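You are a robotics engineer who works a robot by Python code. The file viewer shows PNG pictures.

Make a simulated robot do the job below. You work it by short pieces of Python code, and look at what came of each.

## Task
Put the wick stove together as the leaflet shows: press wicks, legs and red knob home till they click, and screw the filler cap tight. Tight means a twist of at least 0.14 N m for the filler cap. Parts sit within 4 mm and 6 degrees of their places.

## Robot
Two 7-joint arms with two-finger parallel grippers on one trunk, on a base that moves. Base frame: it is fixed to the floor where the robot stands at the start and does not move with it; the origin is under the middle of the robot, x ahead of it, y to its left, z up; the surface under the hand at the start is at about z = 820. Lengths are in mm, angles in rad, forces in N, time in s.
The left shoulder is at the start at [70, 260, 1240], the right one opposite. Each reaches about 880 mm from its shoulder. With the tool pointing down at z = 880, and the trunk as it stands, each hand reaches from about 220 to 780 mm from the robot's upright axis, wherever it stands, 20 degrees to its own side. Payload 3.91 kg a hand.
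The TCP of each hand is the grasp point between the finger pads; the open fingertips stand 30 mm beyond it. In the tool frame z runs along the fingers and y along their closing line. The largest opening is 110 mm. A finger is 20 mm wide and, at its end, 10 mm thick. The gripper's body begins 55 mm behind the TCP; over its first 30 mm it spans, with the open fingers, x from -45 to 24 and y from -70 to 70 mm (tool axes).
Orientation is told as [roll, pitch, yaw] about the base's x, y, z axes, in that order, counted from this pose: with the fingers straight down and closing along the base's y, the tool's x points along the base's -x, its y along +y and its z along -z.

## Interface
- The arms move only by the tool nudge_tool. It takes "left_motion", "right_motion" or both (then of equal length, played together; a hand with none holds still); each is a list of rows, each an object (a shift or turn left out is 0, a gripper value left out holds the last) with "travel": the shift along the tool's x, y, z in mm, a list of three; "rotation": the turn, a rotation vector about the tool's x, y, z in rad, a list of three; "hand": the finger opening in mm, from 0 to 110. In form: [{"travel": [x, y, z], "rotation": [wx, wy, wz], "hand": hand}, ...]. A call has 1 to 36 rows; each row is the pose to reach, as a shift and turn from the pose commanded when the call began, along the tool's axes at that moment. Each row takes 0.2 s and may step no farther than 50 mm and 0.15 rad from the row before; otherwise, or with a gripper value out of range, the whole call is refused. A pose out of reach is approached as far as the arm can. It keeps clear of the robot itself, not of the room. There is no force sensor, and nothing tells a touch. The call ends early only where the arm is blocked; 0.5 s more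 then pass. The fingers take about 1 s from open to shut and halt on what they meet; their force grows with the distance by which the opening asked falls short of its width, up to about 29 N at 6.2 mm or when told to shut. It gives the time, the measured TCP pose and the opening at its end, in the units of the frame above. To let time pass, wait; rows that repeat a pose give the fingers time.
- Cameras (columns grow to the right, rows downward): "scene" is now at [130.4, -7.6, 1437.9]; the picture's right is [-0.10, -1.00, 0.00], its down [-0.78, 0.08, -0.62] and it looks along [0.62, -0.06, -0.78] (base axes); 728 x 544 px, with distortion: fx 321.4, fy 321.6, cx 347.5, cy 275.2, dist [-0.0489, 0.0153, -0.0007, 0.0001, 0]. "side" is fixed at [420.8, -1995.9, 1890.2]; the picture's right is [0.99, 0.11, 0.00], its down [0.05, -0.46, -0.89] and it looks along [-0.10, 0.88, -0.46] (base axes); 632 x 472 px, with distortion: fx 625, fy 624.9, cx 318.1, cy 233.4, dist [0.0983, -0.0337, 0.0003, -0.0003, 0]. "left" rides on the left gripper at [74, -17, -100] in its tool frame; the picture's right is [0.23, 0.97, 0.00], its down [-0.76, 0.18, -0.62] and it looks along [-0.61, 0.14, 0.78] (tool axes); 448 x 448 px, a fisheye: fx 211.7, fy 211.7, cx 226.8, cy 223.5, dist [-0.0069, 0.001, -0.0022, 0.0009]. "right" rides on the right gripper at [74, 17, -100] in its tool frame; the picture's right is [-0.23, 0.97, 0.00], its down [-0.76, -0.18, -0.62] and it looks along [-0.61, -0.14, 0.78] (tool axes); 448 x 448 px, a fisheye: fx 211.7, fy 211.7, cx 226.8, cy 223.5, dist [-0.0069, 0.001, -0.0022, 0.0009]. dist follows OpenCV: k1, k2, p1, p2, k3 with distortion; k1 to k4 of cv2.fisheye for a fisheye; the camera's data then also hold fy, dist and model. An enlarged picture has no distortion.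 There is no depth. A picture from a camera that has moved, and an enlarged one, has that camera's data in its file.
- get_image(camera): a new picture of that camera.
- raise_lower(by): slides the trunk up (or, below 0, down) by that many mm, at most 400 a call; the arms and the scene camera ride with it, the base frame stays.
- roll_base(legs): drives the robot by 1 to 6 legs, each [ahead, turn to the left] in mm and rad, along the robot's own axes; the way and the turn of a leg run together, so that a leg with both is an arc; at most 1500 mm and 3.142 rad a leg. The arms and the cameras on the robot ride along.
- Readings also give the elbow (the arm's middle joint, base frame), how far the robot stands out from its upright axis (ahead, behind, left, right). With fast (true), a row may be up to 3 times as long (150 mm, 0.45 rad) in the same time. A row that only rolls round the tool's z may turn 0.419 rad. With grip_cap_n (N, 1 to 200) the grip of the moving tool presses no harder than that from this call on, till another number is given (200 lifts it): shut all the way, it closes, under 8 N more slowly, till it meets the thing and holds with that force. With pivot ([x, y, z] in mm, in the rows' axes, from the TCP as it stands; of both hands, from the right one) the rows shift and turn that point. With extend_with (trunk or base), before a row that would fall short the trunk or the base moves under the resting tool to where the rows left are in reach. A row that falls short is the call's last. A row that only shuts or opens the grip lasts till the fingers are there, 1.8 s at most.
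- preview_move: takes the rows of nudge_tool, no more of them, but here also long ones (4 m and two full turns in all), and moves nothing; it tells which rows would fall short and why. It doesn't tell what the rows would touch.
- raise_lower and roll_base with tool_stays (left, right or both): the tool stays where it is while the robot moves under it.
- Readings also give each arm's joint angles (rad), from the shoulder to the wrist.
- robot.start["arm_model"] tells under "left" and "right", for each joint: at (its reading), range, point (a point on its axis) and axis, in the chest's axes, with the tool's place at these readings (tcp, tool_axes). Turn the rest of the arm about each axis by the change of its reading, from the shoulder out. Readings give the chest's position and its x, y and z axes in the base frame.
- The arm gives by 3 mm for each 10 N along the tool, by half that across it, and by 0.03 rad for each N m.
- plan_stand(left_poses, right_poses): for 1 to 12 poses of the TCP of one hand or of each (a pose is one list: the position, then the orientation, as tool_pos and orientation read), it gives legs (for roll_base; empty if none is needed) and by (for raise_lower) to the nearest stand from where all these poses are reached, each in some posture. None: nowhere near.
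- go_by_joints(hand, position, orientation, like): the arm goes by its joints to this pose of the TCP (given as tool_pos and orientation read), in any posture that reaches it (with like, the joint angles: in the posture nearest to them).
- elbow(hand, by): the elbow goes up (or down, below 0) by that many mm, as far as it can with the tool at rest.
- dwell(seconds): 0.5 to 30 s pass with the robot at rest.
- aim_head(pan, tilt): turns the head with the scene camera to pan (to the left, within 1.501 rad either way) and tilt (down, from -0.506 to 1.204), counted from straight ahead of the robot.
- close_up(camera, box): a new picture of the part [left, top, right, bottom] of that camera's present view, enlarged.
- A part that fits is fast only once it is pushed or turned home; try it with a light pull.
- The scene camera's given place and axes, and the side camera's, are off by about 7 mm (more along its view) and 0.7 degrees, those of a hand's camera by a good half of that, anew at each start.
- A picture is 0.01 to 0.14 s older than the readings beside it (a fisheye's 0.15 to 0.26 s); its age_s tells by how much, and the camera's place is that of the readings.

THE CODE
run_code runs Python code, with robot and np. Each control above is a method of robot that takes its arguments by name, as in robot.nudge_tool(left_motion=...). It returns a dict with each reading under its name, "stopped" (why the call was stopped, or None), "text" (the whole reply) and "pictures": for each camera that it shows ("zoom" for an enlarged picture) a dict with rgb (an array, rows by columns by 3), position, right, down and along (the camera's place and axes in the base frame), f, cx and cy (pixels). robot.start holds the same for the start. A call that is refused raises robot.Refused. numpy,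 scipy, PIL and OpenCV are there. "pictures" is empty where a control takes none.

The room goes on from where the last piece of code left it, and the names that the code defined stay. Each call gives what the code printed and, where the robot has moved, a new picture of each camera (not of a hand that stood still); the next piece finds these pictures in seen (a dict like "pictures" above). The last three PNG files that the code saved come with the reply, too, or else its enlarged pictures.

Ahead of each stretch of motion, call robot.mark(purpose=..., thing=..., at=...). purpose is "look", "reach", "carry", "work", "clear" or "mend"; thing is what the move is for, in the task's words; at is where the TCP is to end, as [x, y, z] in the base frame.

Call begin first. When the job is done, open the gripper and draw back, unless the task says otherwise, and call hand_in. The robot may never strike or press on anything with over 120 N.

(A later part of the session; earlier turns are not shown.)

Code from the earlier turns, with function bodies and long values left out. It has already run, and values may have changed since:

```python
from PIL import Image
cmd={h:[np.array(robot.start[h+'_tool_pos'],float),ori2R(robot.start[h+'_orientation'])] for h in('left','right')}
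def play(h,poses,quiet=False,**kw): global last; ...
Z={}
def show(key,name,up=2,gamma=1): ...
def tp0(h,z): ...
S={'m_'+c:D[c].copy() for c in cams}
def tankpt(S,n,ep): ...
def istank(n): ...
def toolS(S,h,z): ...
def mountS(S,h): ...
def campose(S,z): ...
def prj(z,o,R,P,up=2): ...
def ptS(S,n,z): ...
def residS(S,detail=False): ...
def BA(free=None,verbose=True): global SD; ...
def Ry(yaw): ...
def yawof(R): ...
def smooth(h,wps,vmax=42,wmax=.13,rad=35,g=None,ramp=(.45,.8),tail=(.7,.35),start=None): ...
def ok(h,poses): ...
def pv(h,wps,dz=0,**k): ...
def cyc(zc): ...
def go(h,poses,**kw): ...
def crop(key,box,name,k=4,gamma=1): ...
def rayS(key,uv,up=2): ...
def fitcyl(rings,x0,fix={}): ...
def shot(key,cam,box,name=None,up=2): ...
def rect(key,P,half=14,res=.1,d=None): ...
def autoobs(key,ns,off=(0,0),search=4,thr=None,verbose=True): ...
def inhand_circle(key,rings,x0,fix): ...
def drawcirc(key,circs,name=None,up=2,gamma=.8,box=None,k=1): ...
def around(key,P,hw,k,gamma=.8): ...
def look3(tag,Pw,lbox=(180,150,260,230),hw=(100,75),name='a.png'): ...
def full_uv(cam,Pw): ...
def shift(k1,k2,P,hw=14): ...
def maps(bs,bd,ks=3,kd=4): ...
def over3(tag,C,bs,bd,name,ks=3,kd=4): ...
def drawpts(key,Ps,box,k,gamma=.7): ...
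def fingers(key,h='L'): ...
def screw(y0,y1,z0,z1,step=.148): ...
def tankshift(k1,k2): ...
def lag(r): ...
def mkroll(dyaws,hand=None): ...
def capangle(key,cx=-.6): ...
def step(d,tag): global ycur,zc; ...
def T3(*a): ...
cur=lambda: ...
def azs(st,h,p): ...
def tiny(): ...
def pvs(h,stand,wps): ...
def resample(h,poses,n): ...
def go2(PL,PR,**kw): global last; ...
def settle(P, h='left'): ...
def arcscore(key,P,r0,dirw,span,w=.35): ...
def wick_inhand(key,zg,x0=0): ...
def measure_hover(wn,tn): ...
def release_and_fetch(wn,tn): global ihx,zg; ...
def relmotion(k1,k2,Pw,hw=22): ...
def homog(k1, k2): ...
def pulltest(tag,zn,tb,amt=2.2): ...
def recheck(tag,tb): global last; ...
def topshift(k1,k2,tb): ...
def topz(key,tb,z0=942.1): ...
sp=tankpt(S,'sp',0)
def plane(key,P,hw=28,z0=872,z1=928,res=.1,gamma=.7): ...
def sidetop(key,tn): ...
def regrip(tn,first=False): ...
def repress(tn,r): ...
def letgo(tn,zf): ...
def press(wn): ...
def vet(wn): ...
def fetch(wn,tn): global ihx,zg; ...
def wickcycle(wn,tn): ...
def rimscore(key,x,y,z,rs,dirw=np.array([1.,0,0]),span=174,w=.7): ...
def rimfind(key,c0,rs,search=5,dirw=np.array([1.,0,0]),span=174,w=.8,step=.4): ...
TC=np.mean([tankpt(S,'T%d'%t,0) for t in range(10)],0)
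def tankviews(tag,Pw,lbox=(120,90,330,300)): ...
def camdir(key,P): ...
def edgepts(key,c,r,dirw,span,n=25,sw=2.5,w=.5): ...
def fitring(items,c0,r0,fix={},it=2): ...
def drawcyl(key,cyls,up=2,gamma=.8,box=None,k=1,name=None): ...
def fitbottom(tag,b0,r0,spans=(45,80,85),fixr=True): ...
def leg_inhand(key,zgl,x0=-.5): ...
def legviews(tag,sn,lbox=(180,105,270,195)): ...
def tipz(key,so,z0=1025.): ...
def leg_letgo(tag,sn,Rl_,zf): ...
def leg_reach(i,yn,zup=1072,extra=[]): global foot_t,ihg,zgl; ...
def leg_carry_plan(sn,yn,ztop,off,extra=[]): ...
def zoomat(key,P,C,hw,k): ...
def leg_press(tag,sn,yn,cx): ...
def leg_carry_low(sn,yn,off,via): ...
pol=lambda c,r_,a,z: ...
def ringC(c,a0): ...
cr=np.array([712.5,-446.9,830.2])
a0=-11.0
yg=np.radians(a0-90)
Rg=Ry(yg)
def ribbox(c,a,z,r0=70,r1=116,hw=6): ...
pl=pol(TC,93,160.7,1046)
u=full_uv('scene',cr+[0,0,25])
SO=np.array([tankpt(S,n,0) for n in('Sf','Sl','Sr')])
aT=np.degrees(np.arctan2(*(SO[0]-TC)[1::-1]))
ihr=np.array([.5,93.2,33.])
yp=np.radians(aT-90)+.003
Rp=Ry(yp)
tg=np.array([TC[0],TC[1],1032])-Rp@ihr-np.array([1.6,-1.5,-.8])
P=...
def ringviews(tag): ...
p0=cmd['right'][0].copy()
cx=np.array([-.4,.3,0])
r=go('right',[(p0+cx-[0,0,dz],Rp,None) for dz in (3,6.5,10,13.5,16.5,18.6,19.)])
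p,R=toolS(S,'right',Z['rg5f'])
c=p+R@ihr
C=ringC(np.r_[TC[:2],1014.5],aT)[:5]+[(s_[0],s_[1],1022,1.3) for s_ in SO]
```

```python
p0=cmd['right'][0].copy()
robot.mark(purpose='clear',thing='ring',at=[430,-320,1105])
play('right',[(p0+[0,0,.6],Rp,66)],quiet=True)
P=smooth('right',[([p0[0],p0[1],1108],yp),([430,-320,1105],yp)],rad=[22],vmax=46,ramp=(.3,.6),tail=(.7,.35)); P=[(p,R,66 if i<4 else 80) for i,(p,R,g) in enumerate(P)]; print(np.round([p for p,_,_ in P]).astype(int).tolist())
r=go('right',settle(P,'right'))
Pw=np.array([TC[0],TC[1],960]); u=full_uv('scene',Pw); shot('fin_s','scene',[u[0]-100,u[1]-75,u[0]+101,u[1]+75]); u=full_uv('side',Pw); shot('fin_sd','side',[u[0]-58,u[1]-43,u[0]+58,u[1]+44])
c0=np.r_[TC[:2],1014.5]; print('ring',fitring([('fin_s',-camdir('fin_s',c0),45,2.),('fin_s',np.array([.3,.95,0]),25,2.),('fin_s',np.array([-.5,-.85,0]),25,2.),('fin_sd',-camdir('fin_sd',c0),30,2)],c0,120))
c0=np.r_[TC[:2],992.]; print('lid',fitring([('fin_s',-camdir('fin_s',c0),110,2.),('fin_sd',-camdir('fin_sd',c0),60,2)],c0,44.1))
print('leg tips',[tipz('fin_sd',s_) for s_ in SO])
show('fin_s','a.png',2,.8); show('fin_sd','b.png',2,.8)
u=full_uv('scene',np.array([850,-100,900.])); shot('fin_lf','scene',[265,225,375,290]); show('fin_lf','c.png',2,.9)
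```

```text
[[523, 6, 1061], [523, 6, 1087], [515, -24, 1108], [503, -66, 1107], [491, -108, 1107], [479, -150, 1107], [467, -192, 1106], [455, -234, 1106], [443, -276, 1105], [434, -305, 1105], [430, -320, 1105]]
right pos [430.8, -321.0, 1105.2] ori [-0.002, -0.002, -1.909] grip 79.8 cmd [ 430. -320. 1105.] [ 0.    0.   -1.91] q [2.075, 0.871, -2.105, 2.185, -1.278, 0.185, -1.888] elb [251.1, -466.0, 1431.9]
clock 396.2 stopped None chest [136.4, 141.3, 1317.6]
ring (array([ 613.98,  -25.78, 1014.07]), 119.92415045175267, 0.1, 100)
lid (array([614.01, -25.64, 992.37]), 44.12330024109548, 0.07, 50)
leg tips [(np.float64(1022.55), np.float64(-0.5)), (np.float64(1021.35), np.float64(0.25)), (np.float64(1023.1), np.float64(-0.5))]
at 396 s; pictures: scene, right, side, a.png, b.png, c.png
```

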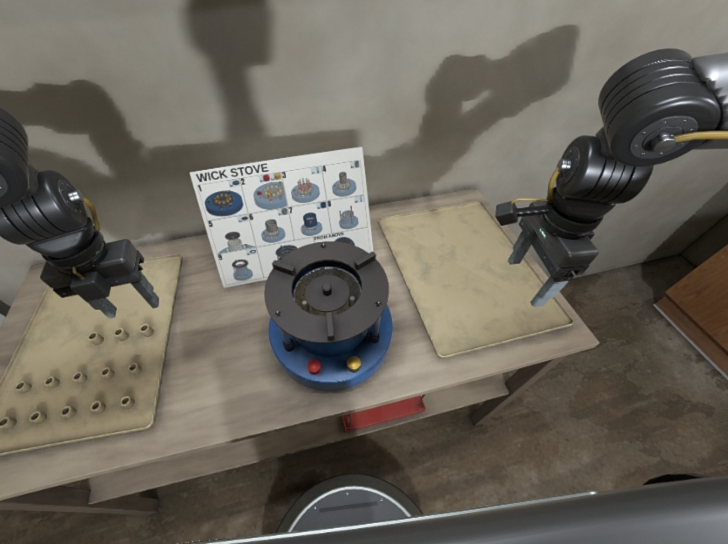

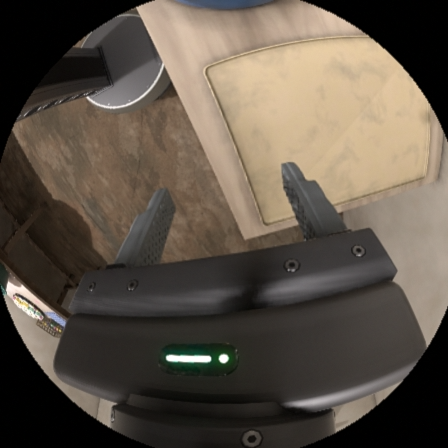

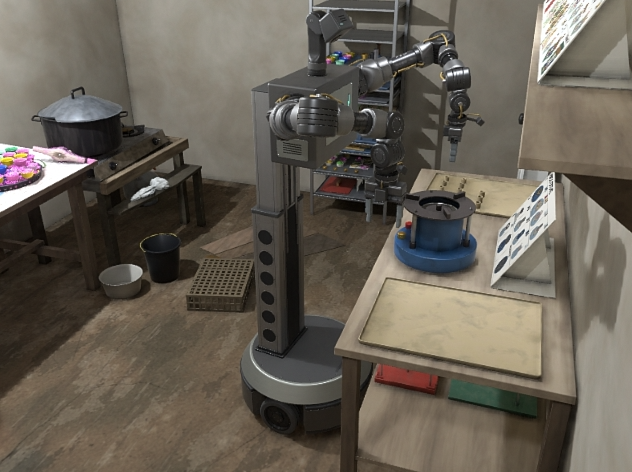

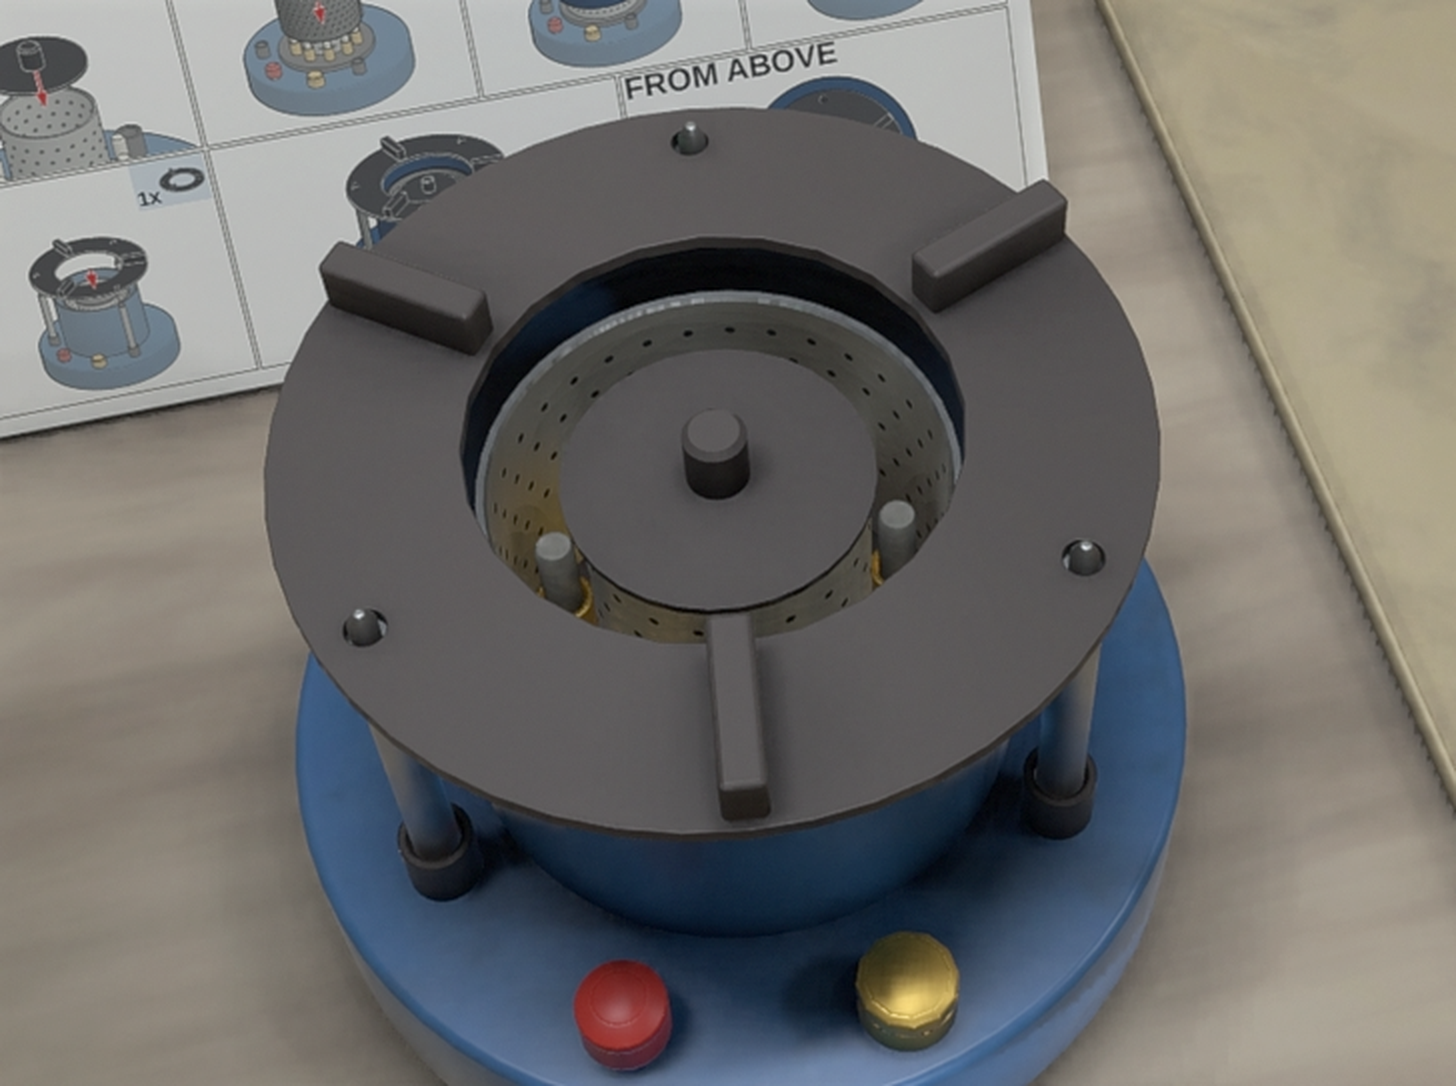

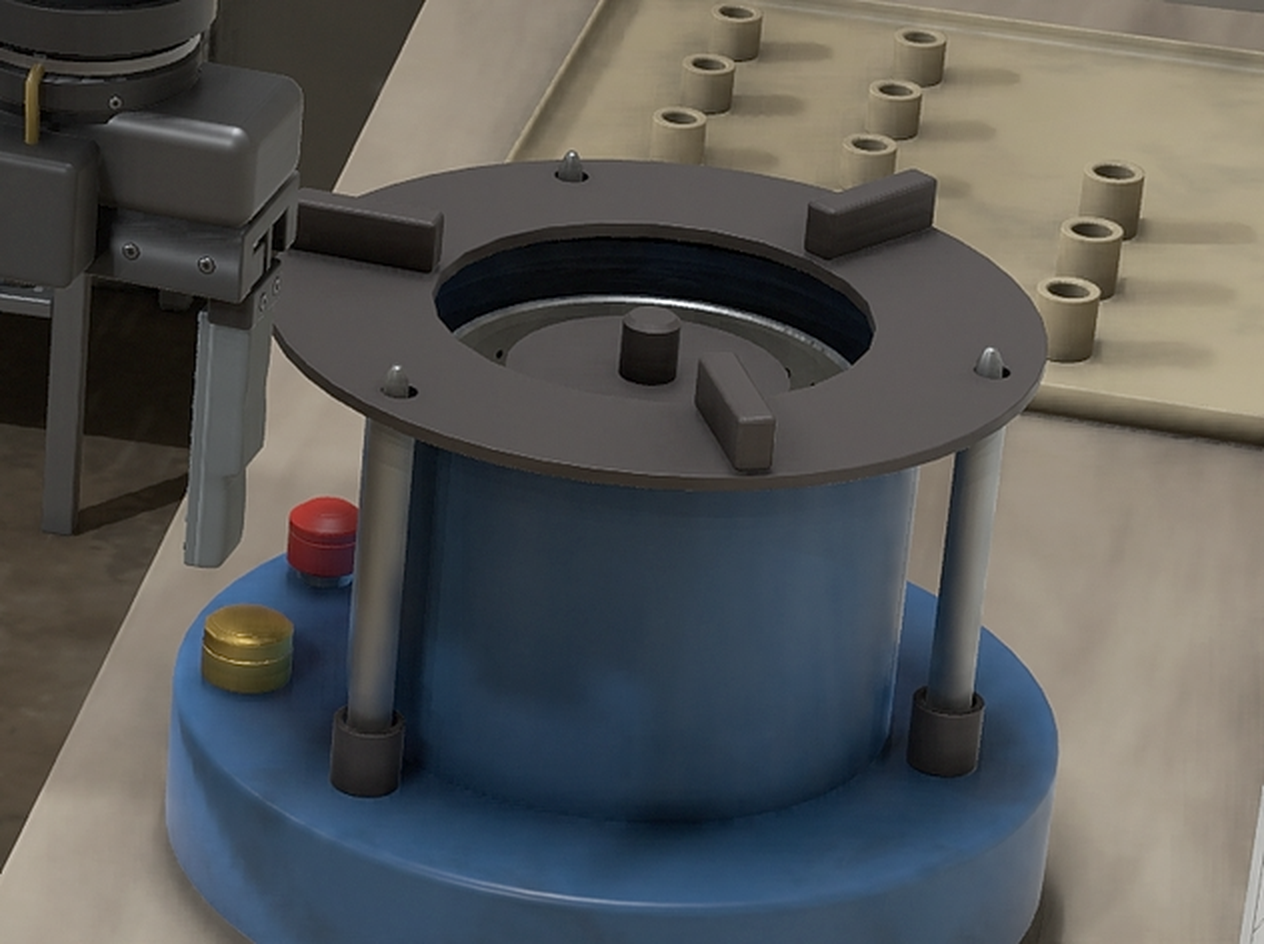

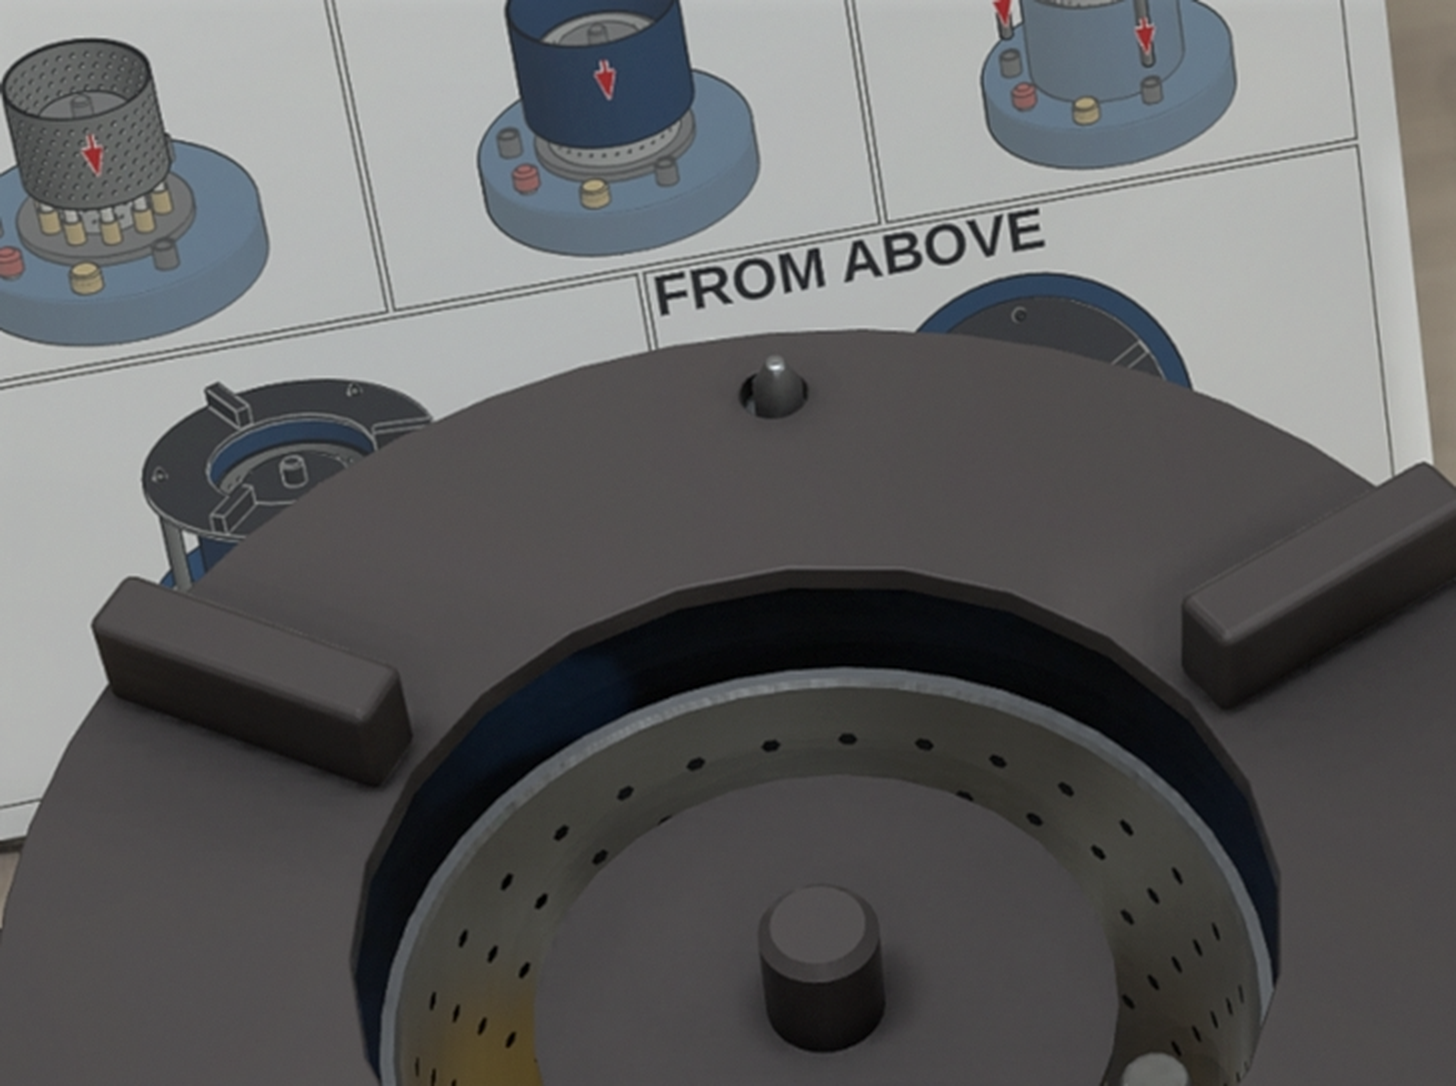

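```python
Pw=np.array([TC[0],TC[1],965]); u=full_uv('side',Pw); shot('fin_sd2','side',[u[0]-52,u[1]-39,u[0]+53,u[1]+39]); u=full_uv('scene',Pw); shot('fin_s2','scene',[u[0]-72,u[1]-54,u[0]+73,u[1]+54])
A=np.hstack([plane(k,s_,hw=10,z0=1005,z1=1030) for s_ in SO for k in('lg_sd','fin_sd2')]); A[72,::8]=(0,255,0)
B=np.hstack([plane(k,tankpt(S,t,0),hw=10,z0=925,z1=955) for t in('T3','T9') for k in('p0s','fin_s2')]+[plane(k,sp,hw=10,z0=880,z1=910) for k in('n0sd','fin_sd2')]); B[100,::8]=(0,255,0)
Image.fromarray(np.vstack([A,B])).resize((1800,825),Image.LANCZOS).save('a.png')
```

```text
at 396 s; pictures: a.png
```

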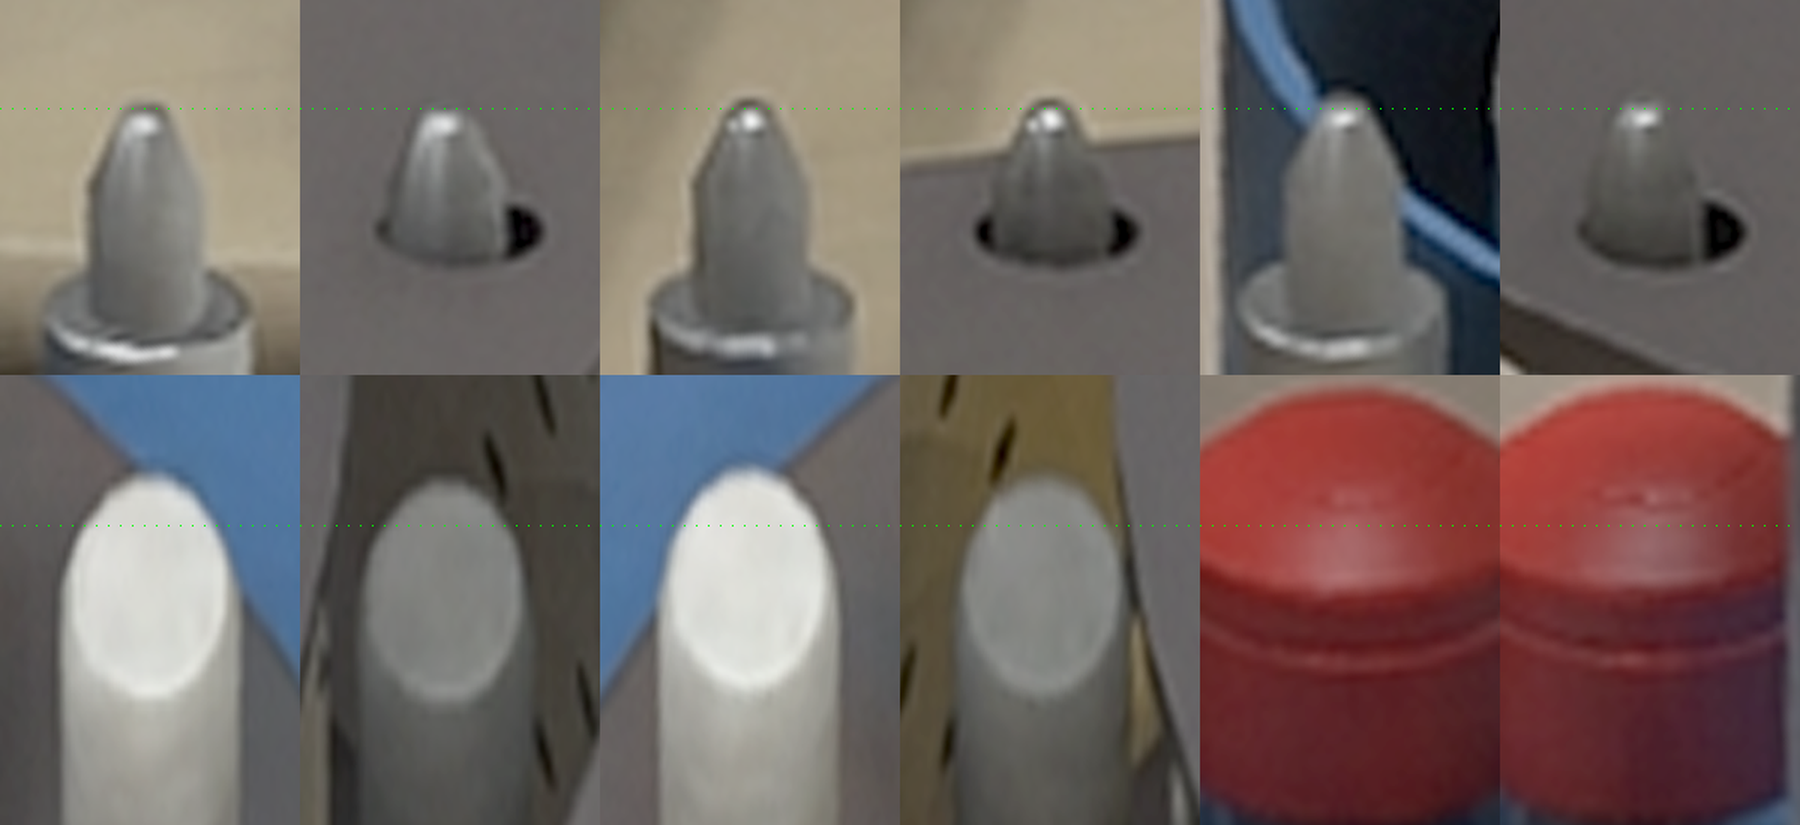

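Request:
hand_in()

```text
Handed in.
```

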